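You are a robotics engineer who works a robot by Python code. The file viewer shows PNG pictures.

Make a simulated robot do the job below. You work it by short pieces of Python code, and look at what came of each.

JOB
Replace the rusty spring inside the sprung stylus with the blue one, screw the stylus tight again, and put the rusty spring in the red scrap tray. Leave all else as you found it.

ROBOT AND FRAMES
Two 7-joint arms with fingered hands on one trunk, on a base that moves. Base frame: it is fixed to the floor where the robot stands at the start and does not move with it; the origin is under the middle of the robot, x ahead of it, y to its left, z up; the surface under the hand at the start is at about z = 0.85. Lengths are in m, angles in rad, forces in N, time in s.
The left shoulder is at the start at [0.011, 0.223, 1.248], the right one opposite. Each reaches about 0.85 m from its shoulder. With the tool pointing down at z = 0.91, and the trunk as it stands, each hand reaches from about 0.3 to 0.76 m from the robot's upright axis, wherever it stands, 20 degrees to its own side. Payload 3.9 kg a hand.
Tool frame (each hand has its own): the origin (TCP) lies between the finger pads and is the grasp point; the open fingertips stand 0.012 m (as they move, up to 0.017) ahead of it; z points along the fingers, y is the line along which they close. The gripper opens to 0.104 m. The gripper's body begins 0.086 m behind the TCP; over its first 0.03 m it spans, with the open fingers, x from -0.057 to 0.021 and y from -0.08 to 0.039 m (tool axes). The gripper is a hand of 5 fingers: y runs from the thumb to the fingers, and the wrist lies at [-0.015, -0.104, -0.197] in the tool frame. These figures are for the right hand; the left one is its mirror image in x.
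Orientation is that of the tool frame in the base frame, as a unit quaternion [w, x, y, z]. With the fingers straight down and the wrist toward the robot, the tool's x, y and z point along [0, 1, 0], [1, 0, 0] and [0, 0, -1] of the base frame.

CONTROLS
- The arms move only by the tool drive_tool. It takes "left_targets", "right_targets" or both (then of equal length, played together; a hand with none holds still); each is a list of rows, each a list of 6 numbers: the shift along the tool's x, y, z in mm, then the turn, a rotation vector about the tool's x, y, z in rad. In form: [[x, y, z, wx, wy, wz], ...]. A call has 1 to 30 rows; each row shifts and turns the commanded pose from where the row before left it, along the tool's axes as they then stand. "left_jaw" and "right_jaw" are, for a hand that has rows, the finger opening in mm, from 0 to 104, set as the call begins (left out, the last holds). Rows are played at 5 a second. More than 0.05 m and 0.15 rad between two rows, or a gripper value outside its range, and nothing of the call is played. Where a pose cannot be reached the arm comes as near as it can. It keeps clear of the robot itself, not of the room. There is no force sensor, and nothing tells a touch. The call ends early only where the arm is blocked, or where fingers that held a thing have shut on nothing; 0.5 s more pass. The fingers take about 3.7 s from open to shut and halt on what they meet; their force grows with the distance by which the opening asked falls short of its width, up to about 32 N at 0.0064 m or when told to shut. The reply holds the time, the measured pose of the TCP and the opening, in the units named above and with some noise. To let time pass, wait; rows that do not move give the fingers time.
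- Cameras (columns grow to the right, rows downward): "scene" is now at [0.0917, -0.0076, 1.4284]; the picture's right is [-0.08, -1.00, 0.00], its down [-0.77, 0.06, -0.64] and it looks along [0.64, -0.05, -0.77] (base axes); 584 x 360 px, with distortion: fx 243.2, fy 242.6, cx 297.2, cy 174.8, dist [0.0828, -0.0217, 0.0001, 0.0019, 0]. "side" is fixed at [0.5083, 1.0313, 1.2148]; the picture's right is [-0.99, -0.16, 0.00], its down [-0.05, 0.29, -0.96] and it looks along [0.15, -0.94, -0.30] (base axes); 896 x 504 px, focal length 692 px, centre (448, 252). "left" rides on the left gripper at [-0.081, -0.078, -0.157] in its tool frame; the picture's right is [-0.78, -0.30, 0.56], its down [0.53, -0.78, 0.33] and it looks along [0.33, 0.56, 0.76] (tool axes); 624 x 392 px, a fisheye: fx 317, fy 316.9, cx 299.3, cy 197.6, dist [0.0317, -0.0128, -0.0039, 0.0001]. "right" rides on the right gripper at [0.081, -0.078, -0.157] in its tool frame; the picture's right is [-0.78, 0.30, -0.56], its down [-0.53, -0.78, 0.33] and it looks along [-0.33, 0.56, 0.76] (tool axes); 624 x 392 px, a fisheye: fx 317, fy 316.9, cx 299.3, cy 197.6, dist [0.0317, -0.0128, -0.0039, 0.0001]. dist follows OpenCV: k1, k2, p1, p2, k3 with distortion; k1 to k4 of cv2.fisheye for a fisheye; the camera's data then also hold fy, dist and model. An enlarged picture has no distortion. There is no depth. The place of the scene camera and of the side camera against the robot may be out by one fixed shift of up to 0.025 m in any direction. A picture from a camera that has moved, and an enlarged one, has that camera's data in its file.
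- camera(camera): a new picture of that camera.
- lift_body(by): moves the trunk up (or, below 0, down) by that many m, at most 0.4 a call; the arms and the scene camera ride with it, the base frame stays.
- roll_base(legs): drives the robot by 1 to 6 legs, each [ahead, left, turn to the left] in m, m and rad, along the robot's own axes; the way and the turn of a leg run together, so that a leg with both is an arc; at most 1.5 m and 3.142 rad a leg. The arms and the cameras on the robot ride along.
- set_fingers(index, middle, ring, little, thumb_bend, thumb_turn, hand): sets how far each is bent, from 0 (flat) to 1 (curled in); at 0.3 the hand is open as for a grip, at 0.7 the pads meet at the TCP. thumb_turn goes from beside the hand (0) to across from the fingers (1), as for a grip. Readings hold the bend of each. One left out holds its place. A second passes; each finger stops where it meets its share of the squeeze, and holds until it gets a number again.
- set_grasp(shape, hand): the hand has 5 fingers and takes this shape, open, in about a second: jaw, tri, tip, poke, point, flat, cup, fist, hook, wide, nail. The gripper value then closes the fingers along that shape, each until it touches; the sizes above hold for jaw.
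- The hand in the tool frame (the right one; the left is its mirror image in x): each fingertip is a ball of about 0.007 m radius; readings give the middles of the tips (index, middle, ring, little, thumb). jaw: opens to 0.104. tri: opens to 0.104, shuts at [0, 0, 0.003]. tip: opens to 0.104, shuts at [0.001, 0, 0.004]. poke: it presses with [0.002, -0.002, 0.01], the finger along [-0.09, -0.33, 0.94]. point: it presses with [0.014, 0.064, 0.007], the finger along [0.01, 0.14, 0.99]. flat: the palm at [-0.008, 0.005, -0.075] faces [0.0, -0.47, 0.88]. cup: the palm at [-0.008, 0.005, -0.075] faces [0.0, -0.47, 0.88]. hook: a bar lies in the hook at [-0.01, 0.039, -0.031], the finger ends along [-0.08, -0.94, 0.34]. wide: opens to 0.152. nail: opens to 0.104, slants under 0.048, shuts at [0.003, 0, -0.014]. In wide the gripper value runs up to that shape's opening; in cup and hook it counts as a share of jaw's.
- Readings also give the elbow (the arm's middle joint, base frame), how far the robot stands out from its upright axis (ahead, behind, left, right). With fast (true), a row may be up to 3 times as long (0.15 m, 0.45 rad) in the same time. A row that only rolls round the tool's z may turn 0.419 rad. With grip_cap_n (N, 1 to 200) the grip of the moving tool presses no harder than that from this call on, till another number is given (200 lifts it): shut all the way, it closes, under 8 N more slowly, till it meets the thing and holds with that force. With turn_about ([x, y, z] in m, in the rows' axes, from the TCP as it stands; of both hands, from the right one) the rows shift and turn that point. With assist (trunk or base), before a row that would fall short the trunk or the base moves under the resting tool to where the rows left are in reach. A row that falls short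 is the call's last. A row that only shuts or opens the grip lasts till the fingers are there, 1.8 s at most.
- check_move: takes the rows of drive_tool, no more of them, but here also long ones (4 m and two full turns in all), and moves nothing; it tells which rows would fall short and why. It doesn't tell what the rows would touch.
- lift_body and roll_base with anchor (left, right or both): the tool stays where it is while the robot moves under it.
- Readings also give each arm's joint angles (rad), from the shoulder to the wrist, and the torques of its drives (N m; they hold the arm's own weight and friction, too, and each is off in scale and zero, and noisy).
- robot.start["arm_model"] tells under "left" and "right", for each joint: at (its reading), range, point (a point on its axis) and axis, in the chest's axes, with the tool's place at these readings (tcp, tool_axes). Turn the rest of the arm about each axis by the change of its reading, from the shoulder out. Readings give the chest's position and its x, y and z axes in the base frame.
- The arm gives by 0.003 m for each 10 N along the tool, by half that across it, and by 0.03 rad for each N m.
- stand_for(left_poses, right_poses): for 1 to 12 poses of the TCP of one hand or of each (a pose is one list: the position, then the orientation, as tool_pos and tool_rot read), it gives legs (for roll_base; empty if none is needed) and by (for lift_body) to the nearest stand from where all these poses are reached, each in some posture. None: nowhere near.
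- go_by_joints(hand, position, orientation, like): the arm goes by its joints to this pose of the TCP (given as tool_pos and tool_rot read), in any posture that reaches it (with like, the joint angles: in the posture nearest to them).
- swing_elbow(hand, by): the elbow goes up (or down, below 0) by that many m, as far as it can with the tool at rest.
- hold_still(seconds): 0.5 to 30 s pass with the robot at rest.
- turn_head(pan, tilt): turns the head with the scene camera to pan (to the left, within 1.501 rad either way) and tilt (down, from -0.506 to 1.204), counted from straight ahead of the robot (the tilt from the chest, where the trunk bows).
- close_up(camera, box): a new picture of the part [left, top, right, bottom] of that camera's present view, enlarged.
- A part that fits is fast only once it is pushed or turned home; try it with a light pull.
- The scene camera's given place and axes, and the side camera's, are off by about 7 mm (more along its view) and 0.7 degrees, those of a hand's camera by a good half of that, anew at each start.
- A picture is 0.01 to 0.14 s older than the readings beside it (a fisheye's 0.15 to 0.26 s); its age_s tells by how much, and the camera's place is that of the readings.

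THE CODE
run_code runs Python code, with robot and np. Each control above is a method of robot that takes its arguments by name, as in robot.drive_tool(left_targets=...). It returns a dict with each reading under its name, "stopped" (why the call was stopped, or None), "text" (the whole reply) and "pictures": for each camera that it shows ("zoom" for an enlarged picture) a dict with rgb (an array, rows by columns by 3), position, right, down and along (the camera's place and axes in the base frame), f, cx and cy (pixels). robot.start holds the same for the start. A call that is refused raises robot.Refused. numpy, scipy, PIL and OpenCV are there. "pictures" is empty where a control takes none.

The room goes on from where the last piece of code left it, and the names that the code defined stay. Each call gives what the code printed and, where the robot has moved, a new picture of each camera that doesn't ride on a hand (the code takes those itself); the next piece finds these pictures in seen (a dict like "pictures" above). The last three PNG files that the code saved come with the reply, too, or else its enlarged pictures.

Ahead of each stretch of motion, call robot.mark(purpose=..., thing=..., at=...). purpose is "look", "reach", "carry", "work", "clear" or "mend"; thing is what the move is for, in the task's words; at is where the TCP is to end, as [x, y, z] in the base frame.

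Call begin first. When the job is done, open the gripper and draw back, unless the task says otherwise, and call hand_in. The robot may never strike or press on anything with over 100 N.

Request:
begin()

```text
The code runs in /workdir/runs/start0.
clock: 0.0
left_tool_pos: [0.479, 0.1936, 1.0213]
left_tool_rot: [-0.001, 0.707, 0.707, -0.001]
left_width: 0.1035
left_shape: jaw
left_bend: [0.3, 0.3, 0.3, 0.3, 0.3, 0.97]
left_fingertips: [[-0.0065, 0.058, 0.0033], [0.0113, 0.0589, 0.004], [0.0278, 0.0606, -0.0001], [0.0432, 0.0572, -0.0187], [0.0005, -0.0593, 0.0019]]
left_joint angles: [0.801, 0.675, -0.672, 2.044, 0.62, -1.686, 0.806]
left_joint torques: [13.46, 3.8, 6.37, 2.47, -0.37, 0.54, 0.11]
left_elbow: [0.2113, 0.4166, 1.0785]
right_tool_pos: [0.4785, -0.2769, 1.0755]
right_tool_rot: [0.0, 0.708, 0.707, -0.001]
right_width: 0.1037
right_shape: jaw
right_bend: [0.3, 0.3, 0.3, 0.3, 0.3, 0.97]
right_fingertips: [[0.0058, 0.0585, 0.0025], [-0.0115, 0.0589, 0.0043], [-0.0284, 0.0597, -0.0004], [-0.0428, 0.0575, -0.0196], [-0.0001, -0.0587, 0.001]]
right_joint angles: [0.668, 0.354, -0.019, 2.026, 0.394, -2.009, 0.188]
right_joint torques: [13.01, 4.36, 2.03, 3.95, -0.02, 0.76, 0.06]
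right_elbow: [0.218, -0.3378, 1.018]
trunk travel left (down, up): [-0.361, 0.03]
robot x, y, heading: [-0.0009, -0.0019, 0.001]
stands out: [0.555, 0.325, 0.495, 0.401]
chest position: [-0.0284, -0.0001, 1.2478]
chest axes: [[1.0, 0.0, -0.0054], [0.0, 1.0, -0.0001], [0.0054, 0.0001, 1.0]]
head pan, tilt: [-0.079, 0.873]
at 0 s; pictures: scene, side
```

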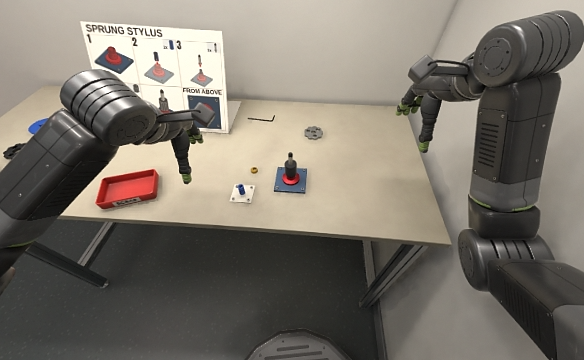

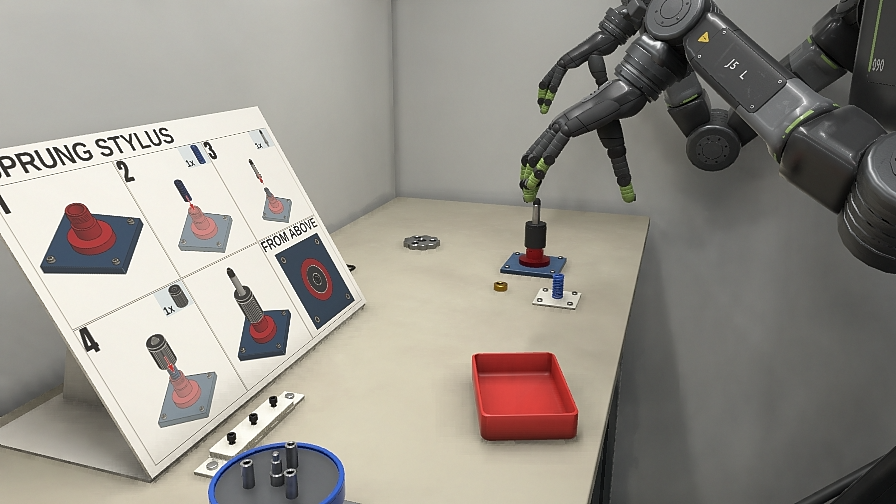

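```python
from PIL import Image
def save(p,n): Image.fromarray(p['rgb']).save(n)
r=robot.close_up(camera='side',box=[0,100,380,480]); save(r['pictures']['zoom'],'a.png')
r=robot.close_up(camera='side',box=[470,180,620,330]); save(r['pictures']['zoom'],'b.png'); zs=r['pictures']['zoom']
print({k:v for k,v in zs.items() if k!='rgb'}, zs['rgb'].shape)
r=robot.close_up(camera='scene',box=[220,135,320,215]); save(r['pictures']['zoom'],'c.png'); zc=r['pictures']['zoom']
print({k:v for k,v in zc.items() if k!='rgb'}, zc['rgb'].shape)
print(robot.start['arm_model'])
print(r['text'])
```

```text
{'position': array([0.5083, 1.0313, 1.2148]), 'right': array([-0.9879, -0.1554,  0.    ]), 'down': array([-0.046 ,  0.2925, -0.9552]), 'along': array([ 0.1484, -0.9436, -0.2961]), 'f': 2326.3, 'cx': 122.1, 'cy': 241.9, 'age_s': 0.123} (504, 896, 3)
{'position': array([ 0.0917, -0.0076,  1.4284]), 'right': array([-7.830e-02, -9.969e-01,  5.000e-04]), 'down': array([-0.7677,  0.06  , -0.638 ]), 'along': array([ 0.636 , -0.0503, -0.77  ]), 'f': 1093.2, 'cx': 413.3, 'cy': 178.7, 'age_s': 0.119} (359, 584, 3)
{'left': {'at': [0.80058, 0.67457, -0.67143, 2.04326, 0.61942, -1.68529, 0.80652], 'range': [[-1.15192, 2.96706], [-0.40143, 2.56563], [-2.56563, 2.56563], [0.03491, 2.51327], [-2.86234, 2.86234], [-2.00713, 2.00713], [-3.00197, 3.00197]], 'point': [[0.0384, 0.1535, 0.0006], [0.0384, 0.223, 0.0006], [0.0936, 0.2844, -0.0527], [0.2388, 0.4179, -0.1714], [0.3025, 0.3552, -0.1293], [0.4008, 0.2078, -0.0249], [0.4341, 0.2078, -0.0687]], 'axis': [[0.0, -1.0, -0.0001], [0.6954, 0.0, 0.7186], [-0.5612, -0.6246, 0.543], [-0.0811, -0.6114, -0.7871], [-0.478, 0.7169, -0.5076], [-0.5739, -0.6923, -0.4374], [-0.606, -0.0002, 0.7954]], 'slides': [False, False, False, False, False, False, False], 'tcp':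 [0.5063, 0.1928, -0.2216], 'tool_axes': [[-0.0005, 1.0, -0.0001], [1.0, 0.0005, 0.0053], [0.0053, -0.0001, -1.0]]}, 'right': {'at': [0.66916, 0.35517, -0.01868, 2.02633, 0.39479, -2.00905, 0.18762], 'range': [[-1.15192, 2.96706], [-0.40143, 2.56563], [-2.56563, 2.56563], [0.03491, 2.51327], [-2.86234, 2.86234], [-2.00713, 2.00713], [-3.00197, 3.00197]], 'point': [[0.0384, -0.1536, 0.0006], [0.0384, -0.2231, 0.0006], [0.0957, -0.2573, -0.0716], [0.245, -0.3367, -0.2277], [0.3061, -0.3265, -0.1507], [0.3988, -0.2918, 0.0295], [0.4321, -0.2918, -0.0142]], 'axis': [[0.0, -1.0, -0.0001], [-0.7835, 0.0, -0.6213], [0.5826, -0.3477, -0.7347], [-0.2014, -0.9374, 0.2839], [0.4509, 0.1686, 0.8765], [0.1485, -0.9825, 0.1126], [0.6056, 0.0003, -0.7957]], 'slides': [False, False, False, False, False, False, False], 'tcp': [0.5042, -0.2767, -0.1672], 'tool_axes': [[0.0, 1.0, 0.0004], [1.0, 0.0, 0.0048], [0.0048, 0.0004, -1.0]]}}
4.50 times; it has an f, cx and cy of its own
at 0 s; pictures: a.png, b.png, c.png
```

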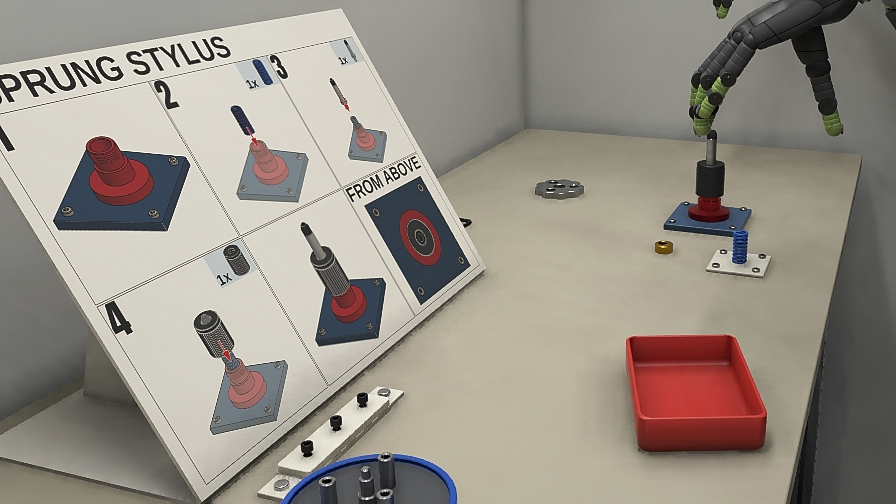

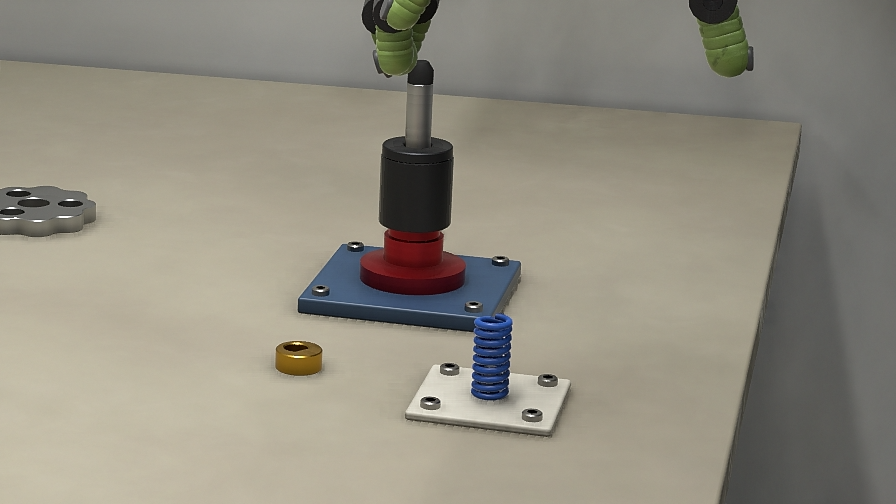

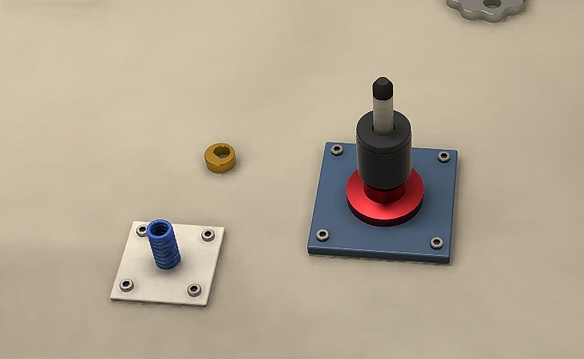

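```python
r=robot.close_up(camera='side',box=[110,135,310,255]); save(r['pictures']['zoom'],'a.png')
r=robot.close_up(camera='side',box=[110,270,310,430]); save(r['pictures']['zoom'],'b.png')
r=robot.close_up(camera='scene',box=[120,30,230,100]); Image.fromarray(r['pictures']['zoom']['rgb']).resize((1168,720),Image.LANCZOS).save('c.png')
```

```text
at 0 s; pictures: a.png, b.png, c.png
```

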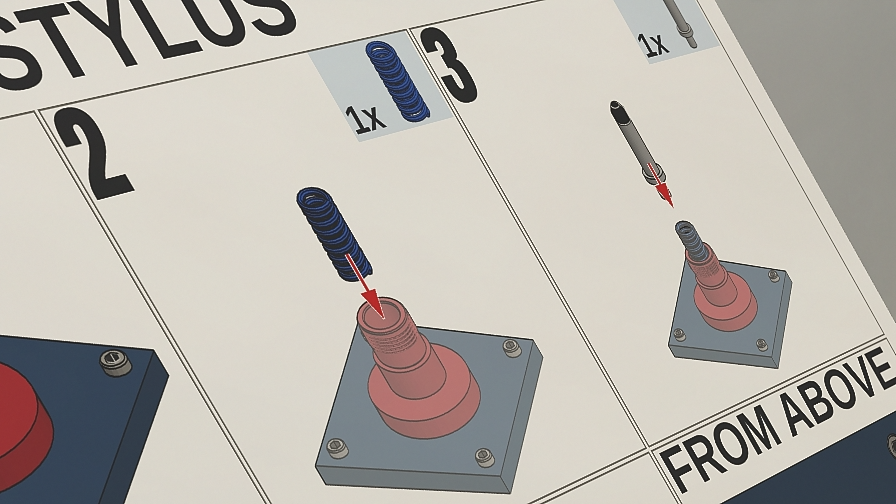

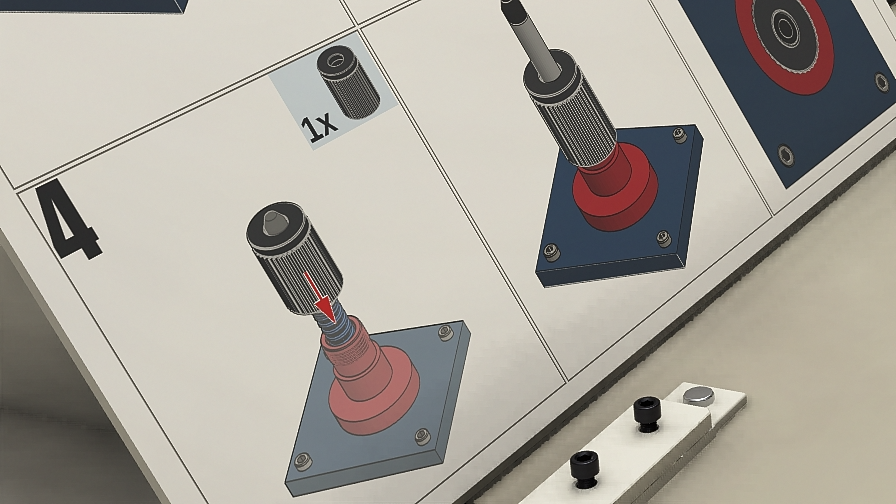

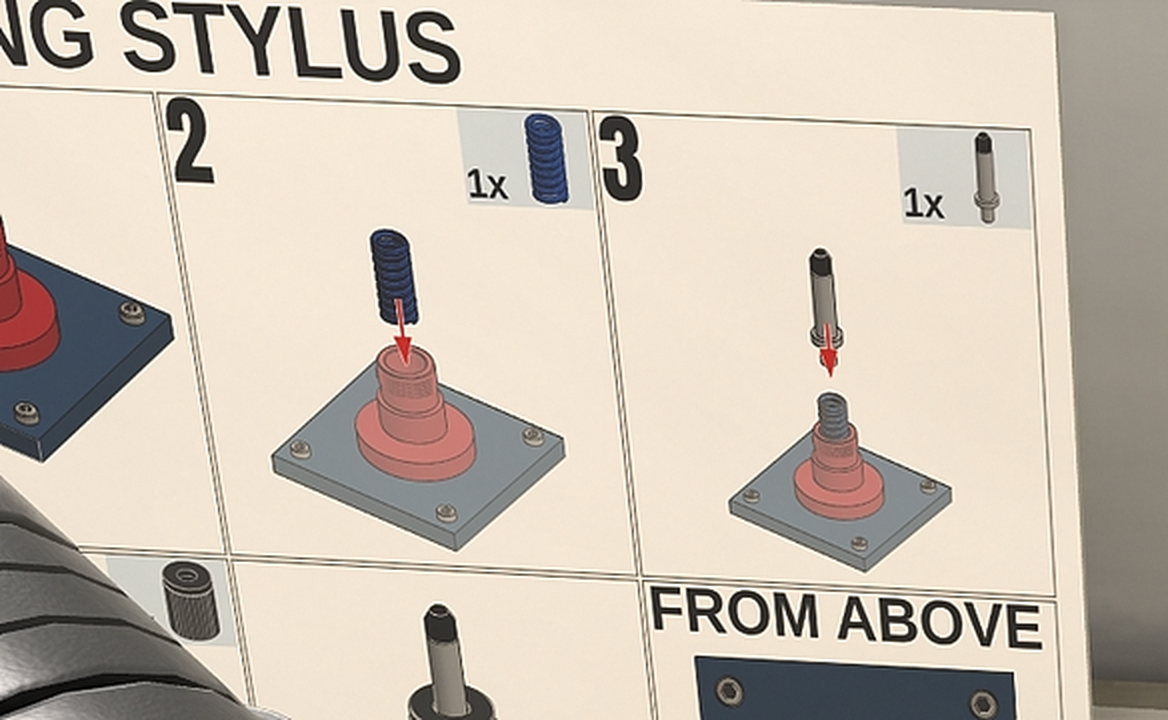

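```python
rl=robot.camera(camera='left'); rr=robot.camera(camera='right')
pl=rl['pictures']['left']; pr=rr['pictures']['right']
Image.fromarray(np.hstack([pl['rgb'],pr['rgb']])).save('a.png')
print({k:v for k,v in pl.items() if k!='rgb'});print({k:v for k,v in pr.items() if k!='rgb'})
r=robot.close_up(camera='side',box=[480,194,600,278]); zs1=r['pictures']['zoom']; save(zs1,'b.png'); print(r['text'])
r=robot.close_up(camera='scene',box=[226,146,322,206]); zc1=r['pictures']['zoom']; Image.fromarray(zc1['rgb']).resize((1168,720),Image.LANCZOS).save('c.png'); print(r['text'],zc1['rgb'].shape)
print(rr.keys())
```

```text
{'position': array([0.4017, 0.1121, 1.1778]), 'right': array([-0.2965, -0.7758, -0.5569]), 'down': array([-0.7769,  0.535 , -0.3318]), 'along': array([ 0.5554,  0.3344, -0.7614]), 'f': 317.0, 'cx': 299.3, 'cy': 197.6, 'fy': 316.9, 'dist': array([ 0.0317, -0.0128, -0.0039,  0.0001]), 'model': 'fisheye', 'age_s': 0.222}
{'position': array([ 0.3991, -0.1946,  1.2324]), 'right': array([ 0.297 , -0.7766,  0.5556]), 'down': array([-0.777 , -0.5347, -0.3321]), 'along': array([ 0.5551, -0.3331, -0.7623]), 'f': 317.0, 'cx': 299.3, 'cy': 197.6, 'fy': 316.9, 'dist': array([ 0.0317, -0.0128, -0.0039,  0.0001]), 'model': 'fisheye', 'age_s': 0.215}
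6.00 times; it has an f, cx and cy of its own
5.98 times; it has an f, cx and cy of its own (359, 584, 3)
dict_keys(['stopped', 'text', 'taken', 'pictures'])
at 0 s; pictures: a.png, b.png, c.png
```

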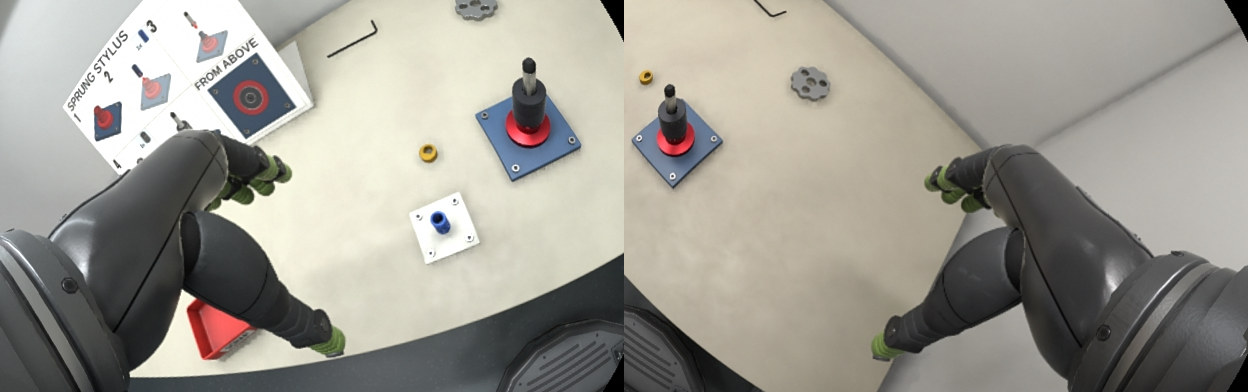

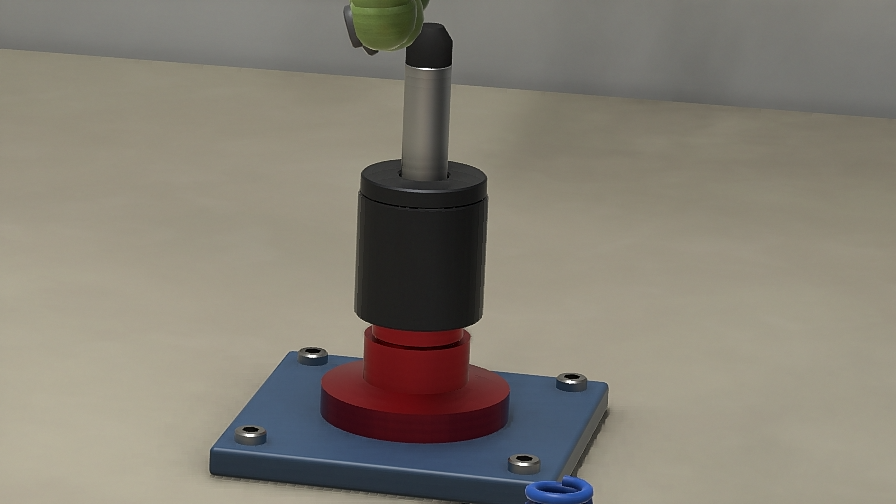

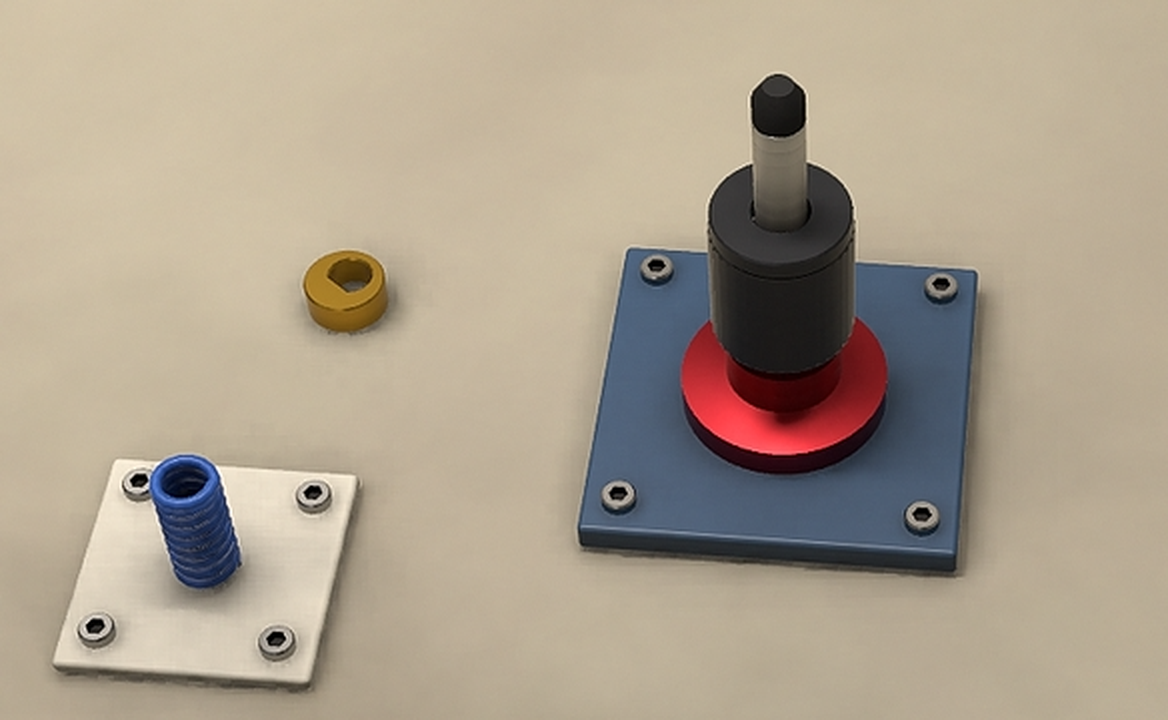

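```python
def zoom(cam,box,name=None,s=1):
    r=robot.close_up(camera=cam,box=box); p=r['pictures']['zoom']
    if name:
        im=Image.fromarray(p['rgb'])
        if s!=1: im=im.resize((im.width*s,im.height*s),Image.LANCZOS)
        im.save(name)
    return p
zl1=zoom('left',[440,50,610,190],'a.png',2)
zl2=zoom('left',[380,135,520,275],'b.png',2)
zr1=zoom('right',[0,65,130,195],'c.png',2)
for p in (zl1,zl2,zr1): print({k:v for k,v in p.items() if k!='rgb'},p['rgb'].shape)
```

```text
{'position': array([0.4017, 0.1121, 1.1778]), 'right': array([-0.2965, -0.7758, -0.5569]), 'down': array([-0.7769,  0.535 , -0.3318]), 'along': array([ 0.5554,  0.3344, -0.7614]), 'f': 529.4, 'cx': -250.4, 'cy': 526.4, 'age_s': 0.222} (624, 624, 3)
{'position': array([0.4017, 0.1121, 1.1778]), 'right': array([-0.2965, -0.7758, -0.5569]), 'down': array([-0.7769,  0.535 , -0.3318]), 'along': array([ 0.5554,  0.3344, -0.7614]), 'f': 1071.1, 'cx': -278.2, 'cy': 280.5, 'age_s': 0.222} (624, 624, 3)
{'position': array([ 0.3991, -0.1946,  1.2324]), 'right': array([ 0.297 , -0.7766,  0.5556]), 'down': array([-0.777 , -0.5347, -0.3321]), 'along': array([ 0.5551, -0.3331, -0.7623]), 'f': 697.6, 'cx': 1032.5, 'cy': 543.7, 'age_s': 0.215} (624, 624, 3)
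at 0 s; pictures: a.png, b.png, c.png
```

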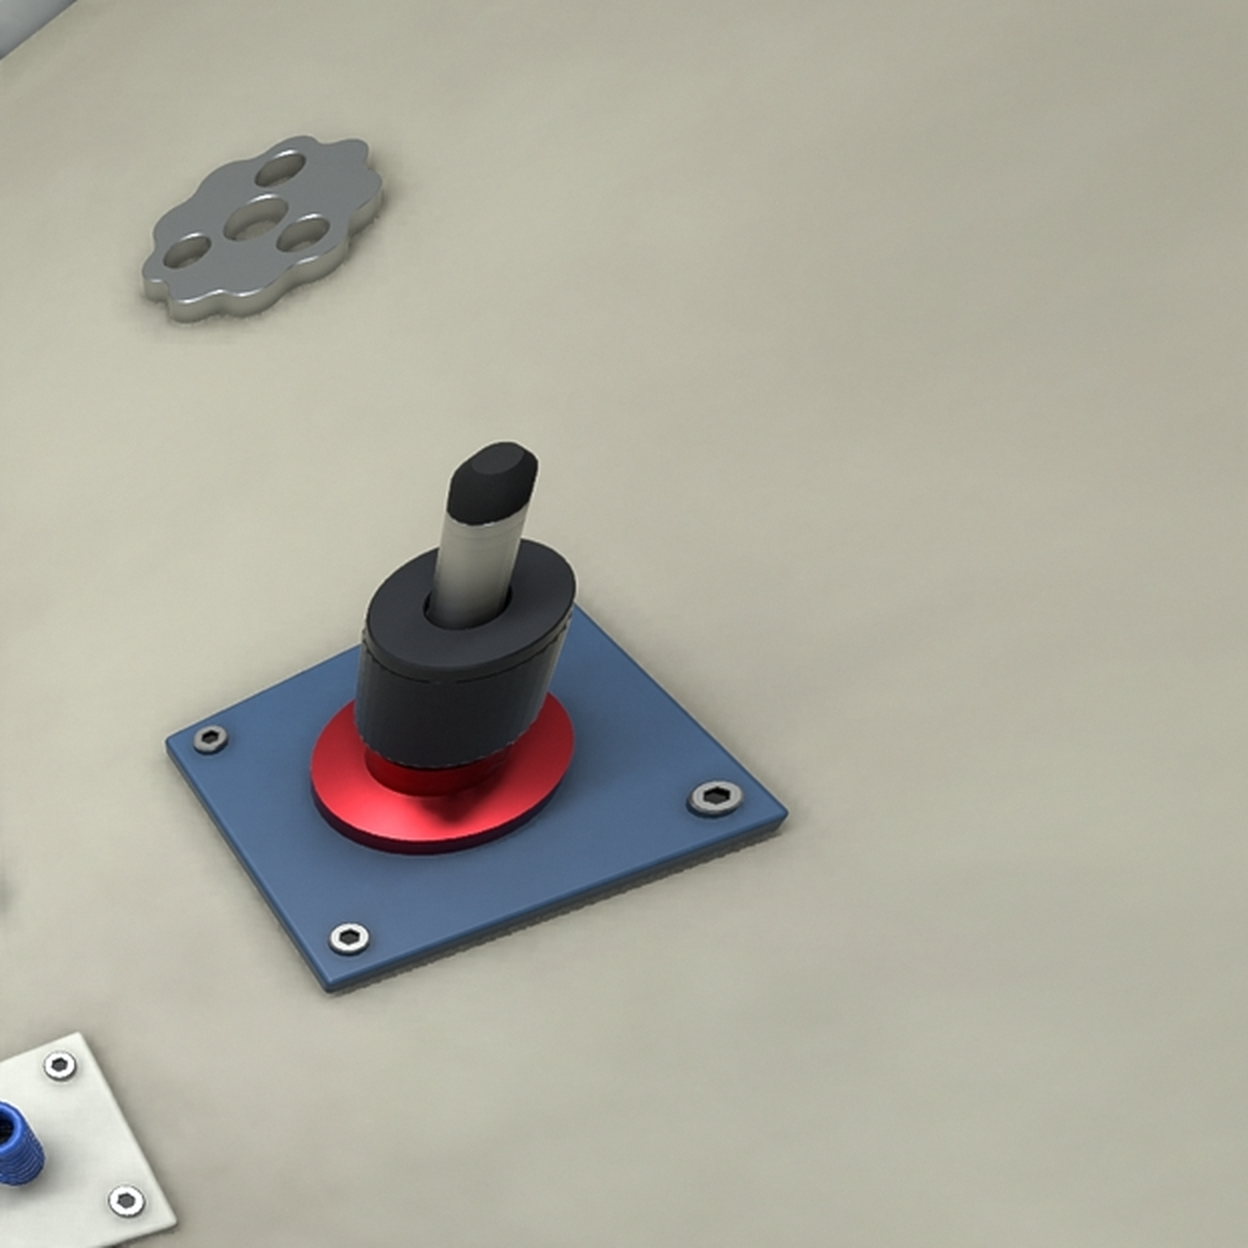

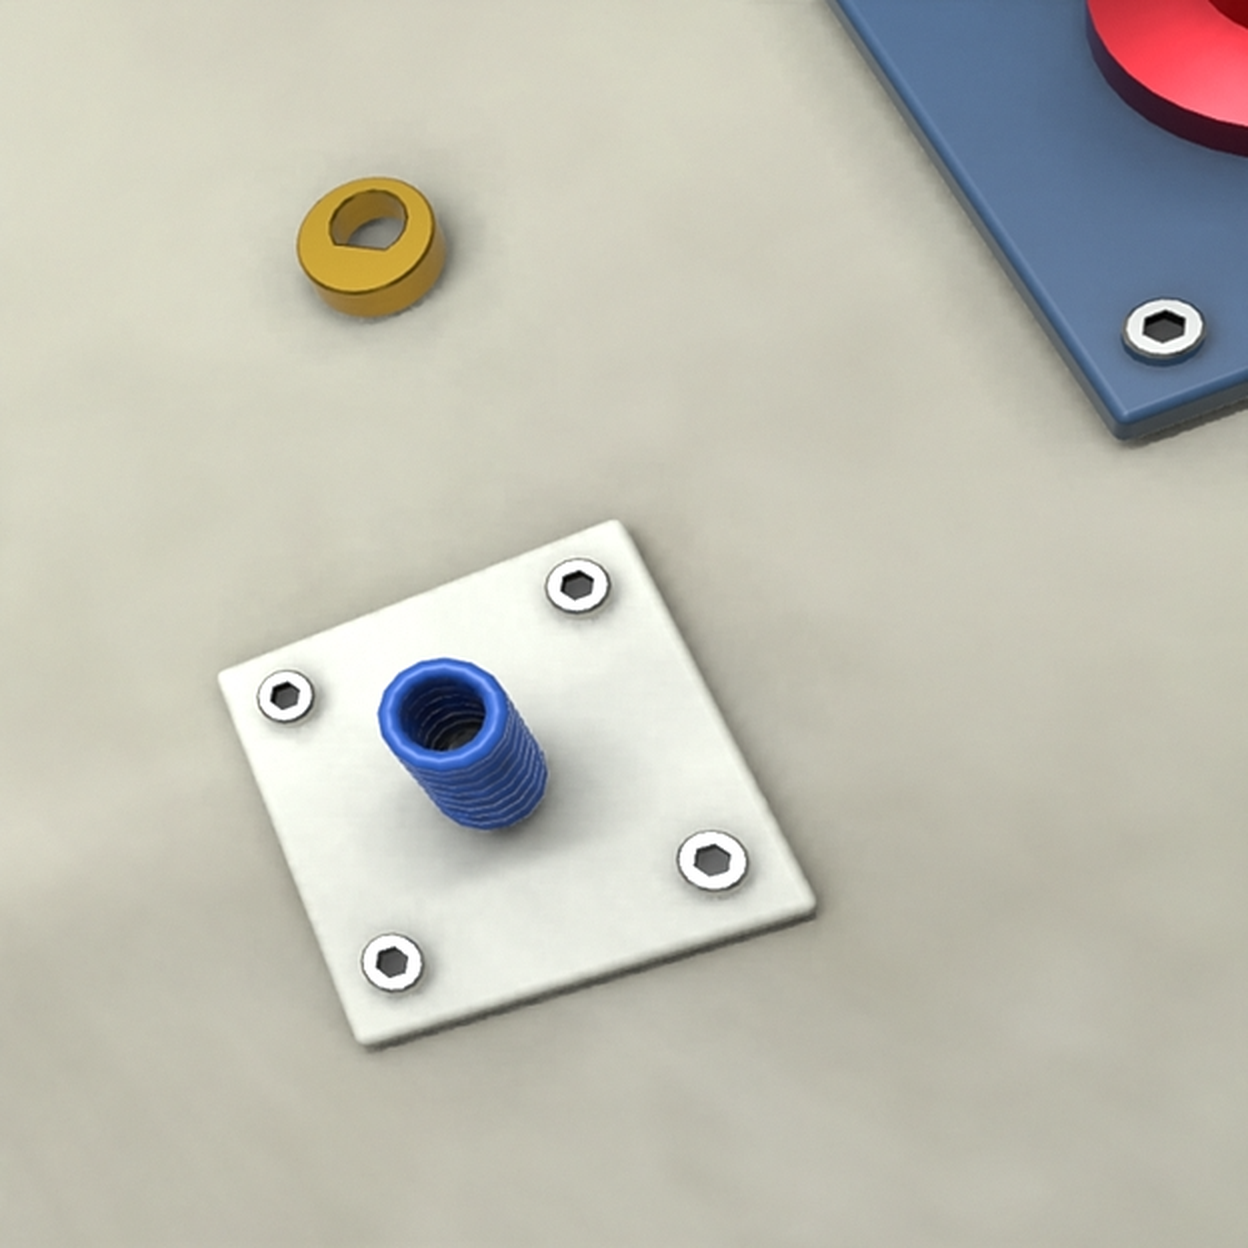

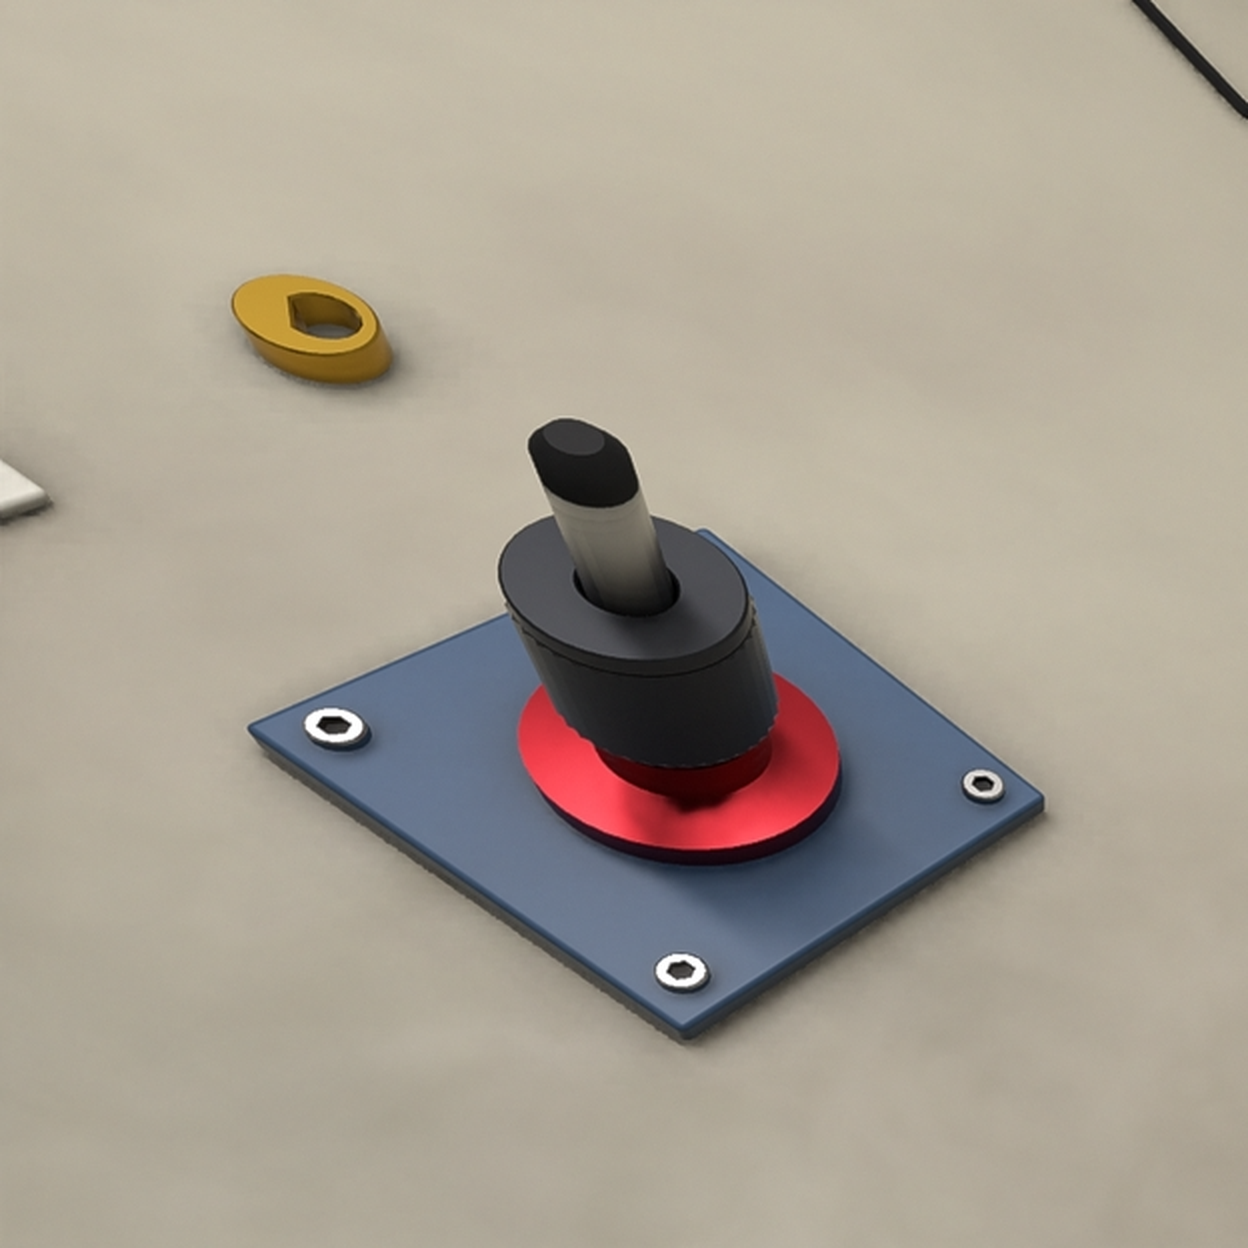

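```python
from scipy.spatial.transform import Rotation as Rot
from scipy.optimize import least_squares
np.set_printoptions(precision=4,suppress=True,linewidth=160)
def camR(p): 
    R=np.array([p['right'],p['down'],p['along']]).T
    u,s,vt=np.linalg.svd(R); return u@vt
obs=[]
def add(cam,p,d,sx=1,sy=None):
    sy=sy or sx
    for k,(u,v) in d.items(): obs.append((cam,{a:b for a,b in p.items() if a!='rgb'},k,np.array([u/sx,v/sy])))
add('scene',zc1,dict(Bfl=(656,266),Bfr=(941,285),Bnl=(618,493),Bnr=(922,515),Wfl=(139,481),Wfr=(314,493),Wnl=(96,627),Wnr=(276,640),T=(778,86),C=(781,212),S=(186,481)),2,720/359)
add('side',zs1,dict(Bfr=(313,352),Bnr=(572,378),Bfl=(250,431),Bnl=(524,459),C=(424,176),T=(429,26)))
add('side',zs,dict(Wfr=(449,367),Wnr=(547,378),Wfl=(430,401),Wnl=(532,413),S=(493,320)))
add('left',zl1,dict(Bfl=(210,737),Bnl=(349,937),Bnr=(716,796),T=(497,459),C=(470,603)),2)
add('left',zl2,dict(Wfl=(285,696),Wfr=(577,585),Wnl=(392,962),Wnr=(712,860),Bnl=(1164,326),S=(443,712)),2)
add('right',zr1,dict(Bnl=(333,725),Bnr=(681,971),Bfr=(982,784),T=(573,438),C=(625,587)),2)
cams=['scene','side','left','right']
corr={c:np.zeros(6) for c in cams}
def campose(cam,p,cr=None):
    cr=corr[cam] if cr is None else cr
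    R=camR(p); return np.array(p['position'])+R@cr[:3], R@Rot.from_rotvec(cr[3:]).as_matrix()
def proj(cam,p,X,cr=None):
    o,R=campose(cam,p,cr); q=(np.asarray(X)-o)@R
    return np.stack([p['cx']+p['f']*q[...,0]/q[...,2],p['cy']+p['f']*q[...,1]/q[...,2]],-1)
def ray(cam,p,uv):
    o,R=campose(cam,p); d=R@np.array([(uv[0]-p['cx'])/p['f'],(uv[1]-p['cy'])/p['f'],1]); return o,d/np.linalg.norm(d)
def tri(rays):
    A=sum(np.eye(3)-np.outer(d,d) for o,d in rays); b=sum((np.eye(3)-np.outer(d,d))@o for o,d in rays)
    X=np.linalg.solve(A,b); return X,[np.linalg.norm(np.cross(X-o,d)) for o,d in rays]
known=[]
def BA():
    global P
    names=sorted({o[2] for o in obs})
    X0=[tri([ray(c,p,uv) for c,p,k,uv in obs if k==n])[0] for n in names]
    def res(x):
        cr={c:x[6*i:6*i+6] for i,c in enumerate(cams)}; Q=dict(zip(names,x[24:].reshape(-1,3))); r=[]
        for c,p,k,uv in obs: r+=list((proj(c,p,Q[k],cr[c])-uv)/0.7)
        for c,p,X,uv,s in known: r+=list((proj(c,p,X,cr[c])-uv)/s)
        for c in cams:
            s=(0.015,0.010) if c in('scene','side') else (0.003,0.005)
            r+=list(cr[c][:3]/s[0])+list(cr[c][3:]/s[1])
        for g in 'BW':
            z=np.array([Q[g+k][2] for k in('nl','nr','fl','fr')]); r+=list((z-z.mean())/0.0001)
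        m=np.mean([Q['B'+k] for k in('nl','nr','fl','fr')],0)
        r+=list((Q['C']-m)[:2]/0.0003)
        return np.array(r)
    s=least_squares(res,np.r_[np.concatenate([corr[c] for c in cams]),np.ravel(X0)],x_scale=0.001)
    for i,c in enumerate(cams): corr[c]=s.x[6*i:6*i+6]; print(c,corr[c])
    P=dict(zip(names,s.x[24:].reshape(-1,3)))
    for n in names: print(n,P[n])
    print('rms',np.sqrt(np.mean(s.fun**2)),np.abs(s.fun).max())
    return s
s=BA()
zsf=zoom('side',[505,130,655,214],'a.png')
zsf2=zoom('side',[500,50,650,134],'b.png')
zcf=zoom('scene',[150,125,246,185]); zcf2=zoom('scene',[370,95,466,155])
Image.fromarray(np.vstack([zcf['rgb'],zcf2['rgb']])).resize((1168,1436),Image.LANCZOS).save('c.png')
```

```text
scene [-0.0047  0.0116  0.014   0.0017  0.0055  0.0016]
side [-0.0024  0.0129  0.0005 -0.0027 -0.0007 -0.0023]
left [ 0.0027  0.0016  0.0009 -0.0021  0.0001 -0.0008]
right [ 0.0022 -0.0028 -0.0024 -0.0013  0.0027  0.0004]
Bfl [0.5793 0.0059 0.8584]
Bfr [ 0.5673 -0.0652  0.8584]
Bnl [0.5085 0.0176 0.8585]
Bnr [ 0.4966 -0.0534  0.8584]
C [ 0.5378 -0.024   0.9211]
S [0.5004 0.1141 0.8845]
T [ 0.5382 -0.024   0.9611]
Wfl [0.5245 0.1318 0.8541]
Wfr [0.5177 0.0901 0.8541]
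Wnl [0.4831 0.1386 0.8541]
Wnr [0.4763 0.0971 0.8541]
rms 0.35729910926505276 0.9424076651440519
at 0 s; pictures: a.png, b.png, c.png
```

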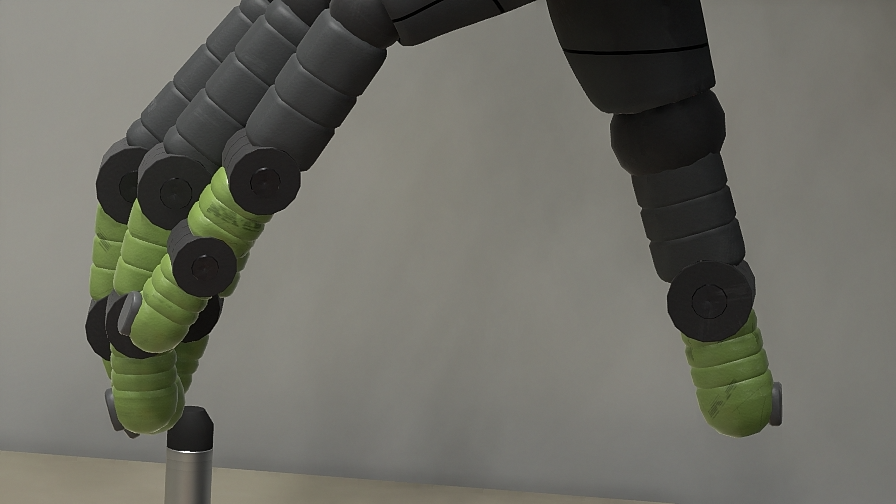

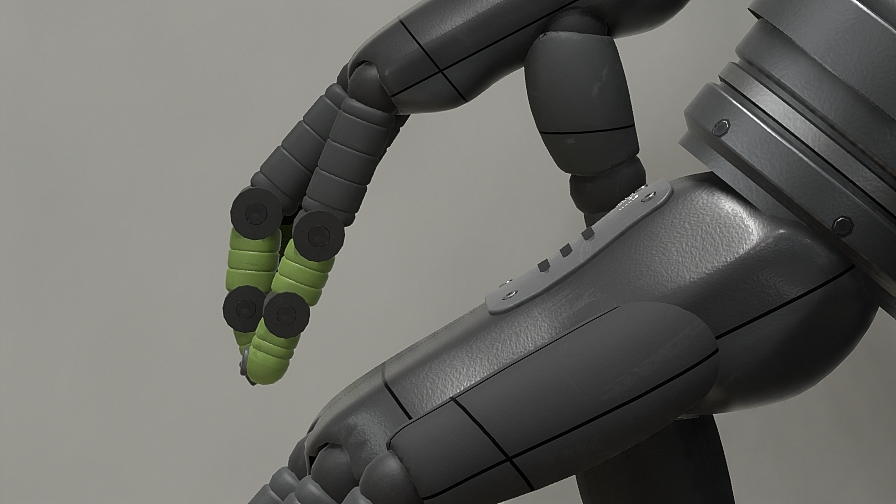

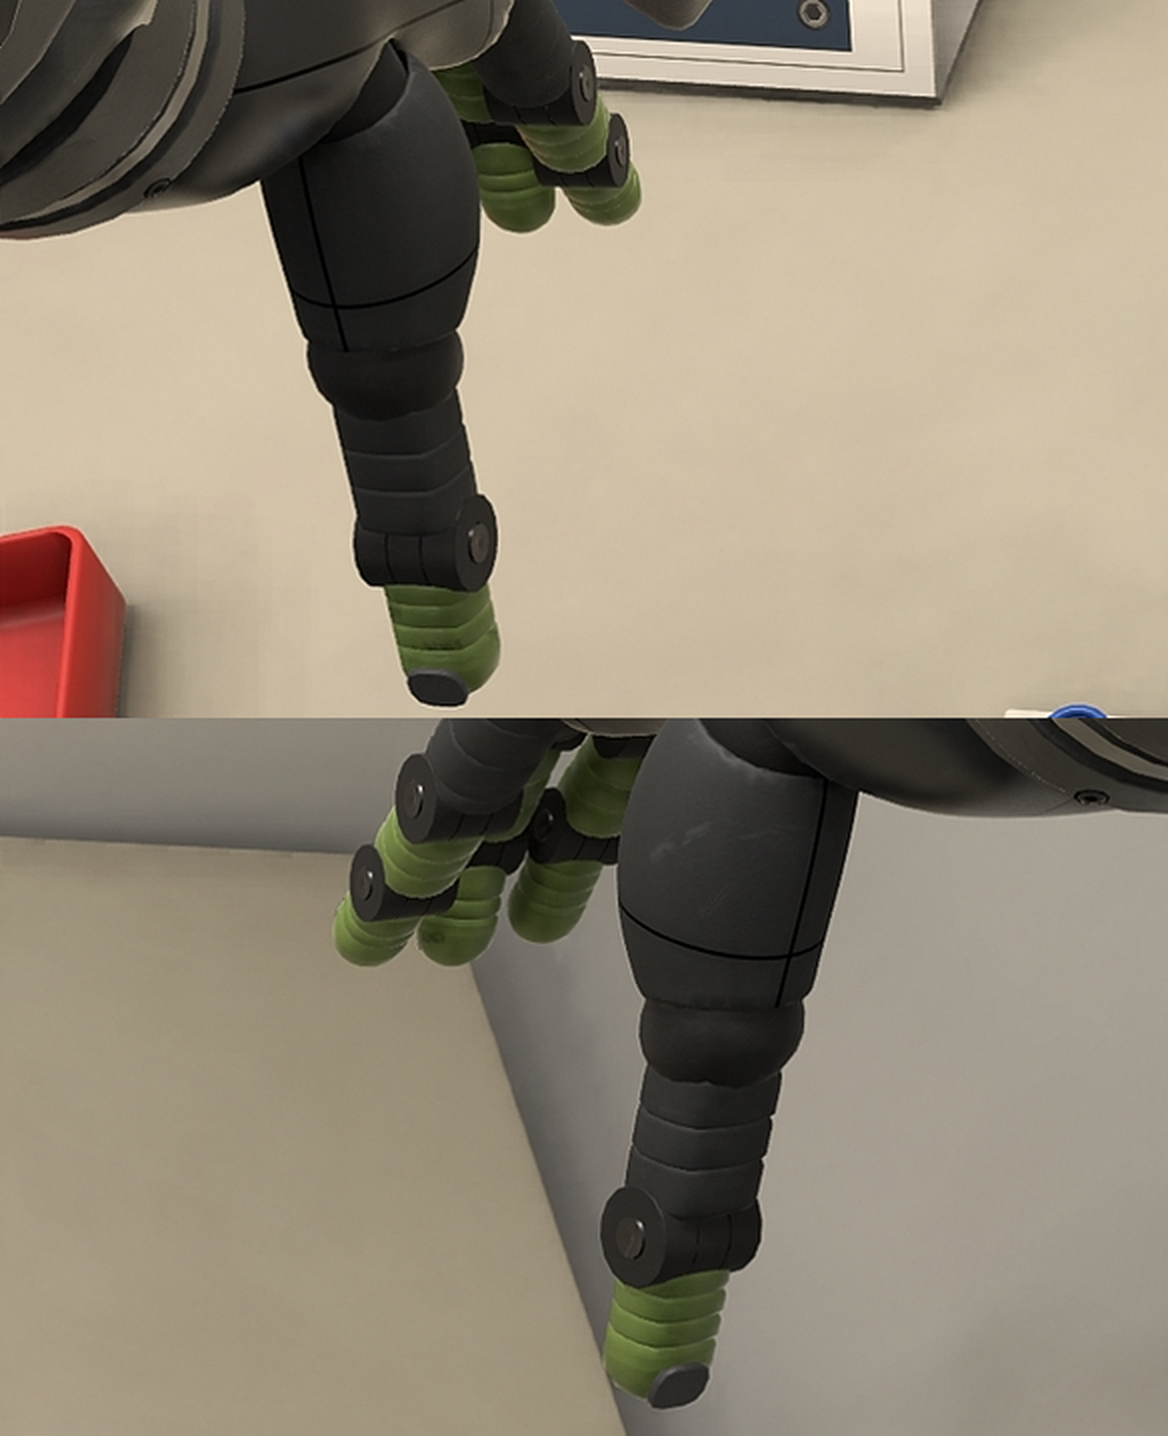

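```python
def q2R(q): return Rot.from_quat([q[1],q[2],q[3],q[0]]).as_matrix()
def R2q(R):
    q=Rot.from_matrix(R).as_quat(); return [float(q[3]),float(q[0]),float(q[1]),float(q[2])]
st=robot.start
def tips(r,h): return np.array(r[h+'_tool_pos'])+np.array(r[h+'_fingertips'])@q2R(r[h+'_tool_rot']).T
tl,tr=tips(st,'left'),tips(st,'right')
print(proj('side',zsf,tl),proj('side',zsf2,tr),2*proj('scene',zcf,tl),2*proj('scene',zcf2,tr)+[0,718],sep='\n')
zlf=zoom('left',[190,140,390,370],'a.png',2); zrf=zoom('right',[220,140,420,370],'b.png',2)
print(2*proj('left',zlf,tl),2*proj('right',zrf,tr),sep='\n')
print(st.keys())
```

```text
[[170.2913 367.8649]
 [162.1979 389.6434]
 [150.8764 387.1963]
 [168.2157 311.3319]
 [754.5542 387.5445]]
[[267.0149 354.6842]
 [266.9493 354.8854]
 [266.4434 334.2716]
 [277.1936 268.4537]
 [655.2613 354.1238]]
[[595.6129 197.0989]
 [505.3077 201.5312]
 [414.1469 184.5839]
 [293.314  127.574 ]
 [434.186  659.0444]]
[[ 374.8051  921.5372]
 [ 459.4183  923.8363]
 [ 552.7807  896.4119]
 [ 670.7985  812.3804]
 [ 657.9977 1342.7452]]
[[ 595.9594  194.328 ]
 [ 506.7156  257.8541]
 [ 406.2004  298.7656]
 [ 244.992   331.5117]
 [ 837.711  1073.6706]]
[[ 562.7445  219.0673]
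 [ 642.26    283.2453]
 [ 743.3359  327.3022]
 [ 898.0999  349.3664]
 [ 313.0468 1068.4009]]
dict_keys(['stopped', 'text', 'clock', 'left_tool_pos', 'left_tool_rot', 'left_width', 'left_shape', 'left_bend', 'left_fingertips', 'left_joint angles', 'left_joint torques', 'left_elbow', 'right_tool_pos', 'right_tool_rot', 'right_width', 'right_shape', 'right_bend', 'right_fingertips', 'right_joint angles', 'right_joint torques', 'right_elbow', 'trunk travel left (down, up)', 'robot x, y, heading', 'stands out', 'chest position', 'chest axes', 'head pan, tilt', 'pictures', 'arm_model'])
at 0 s; pictures: a.png, b.png
```

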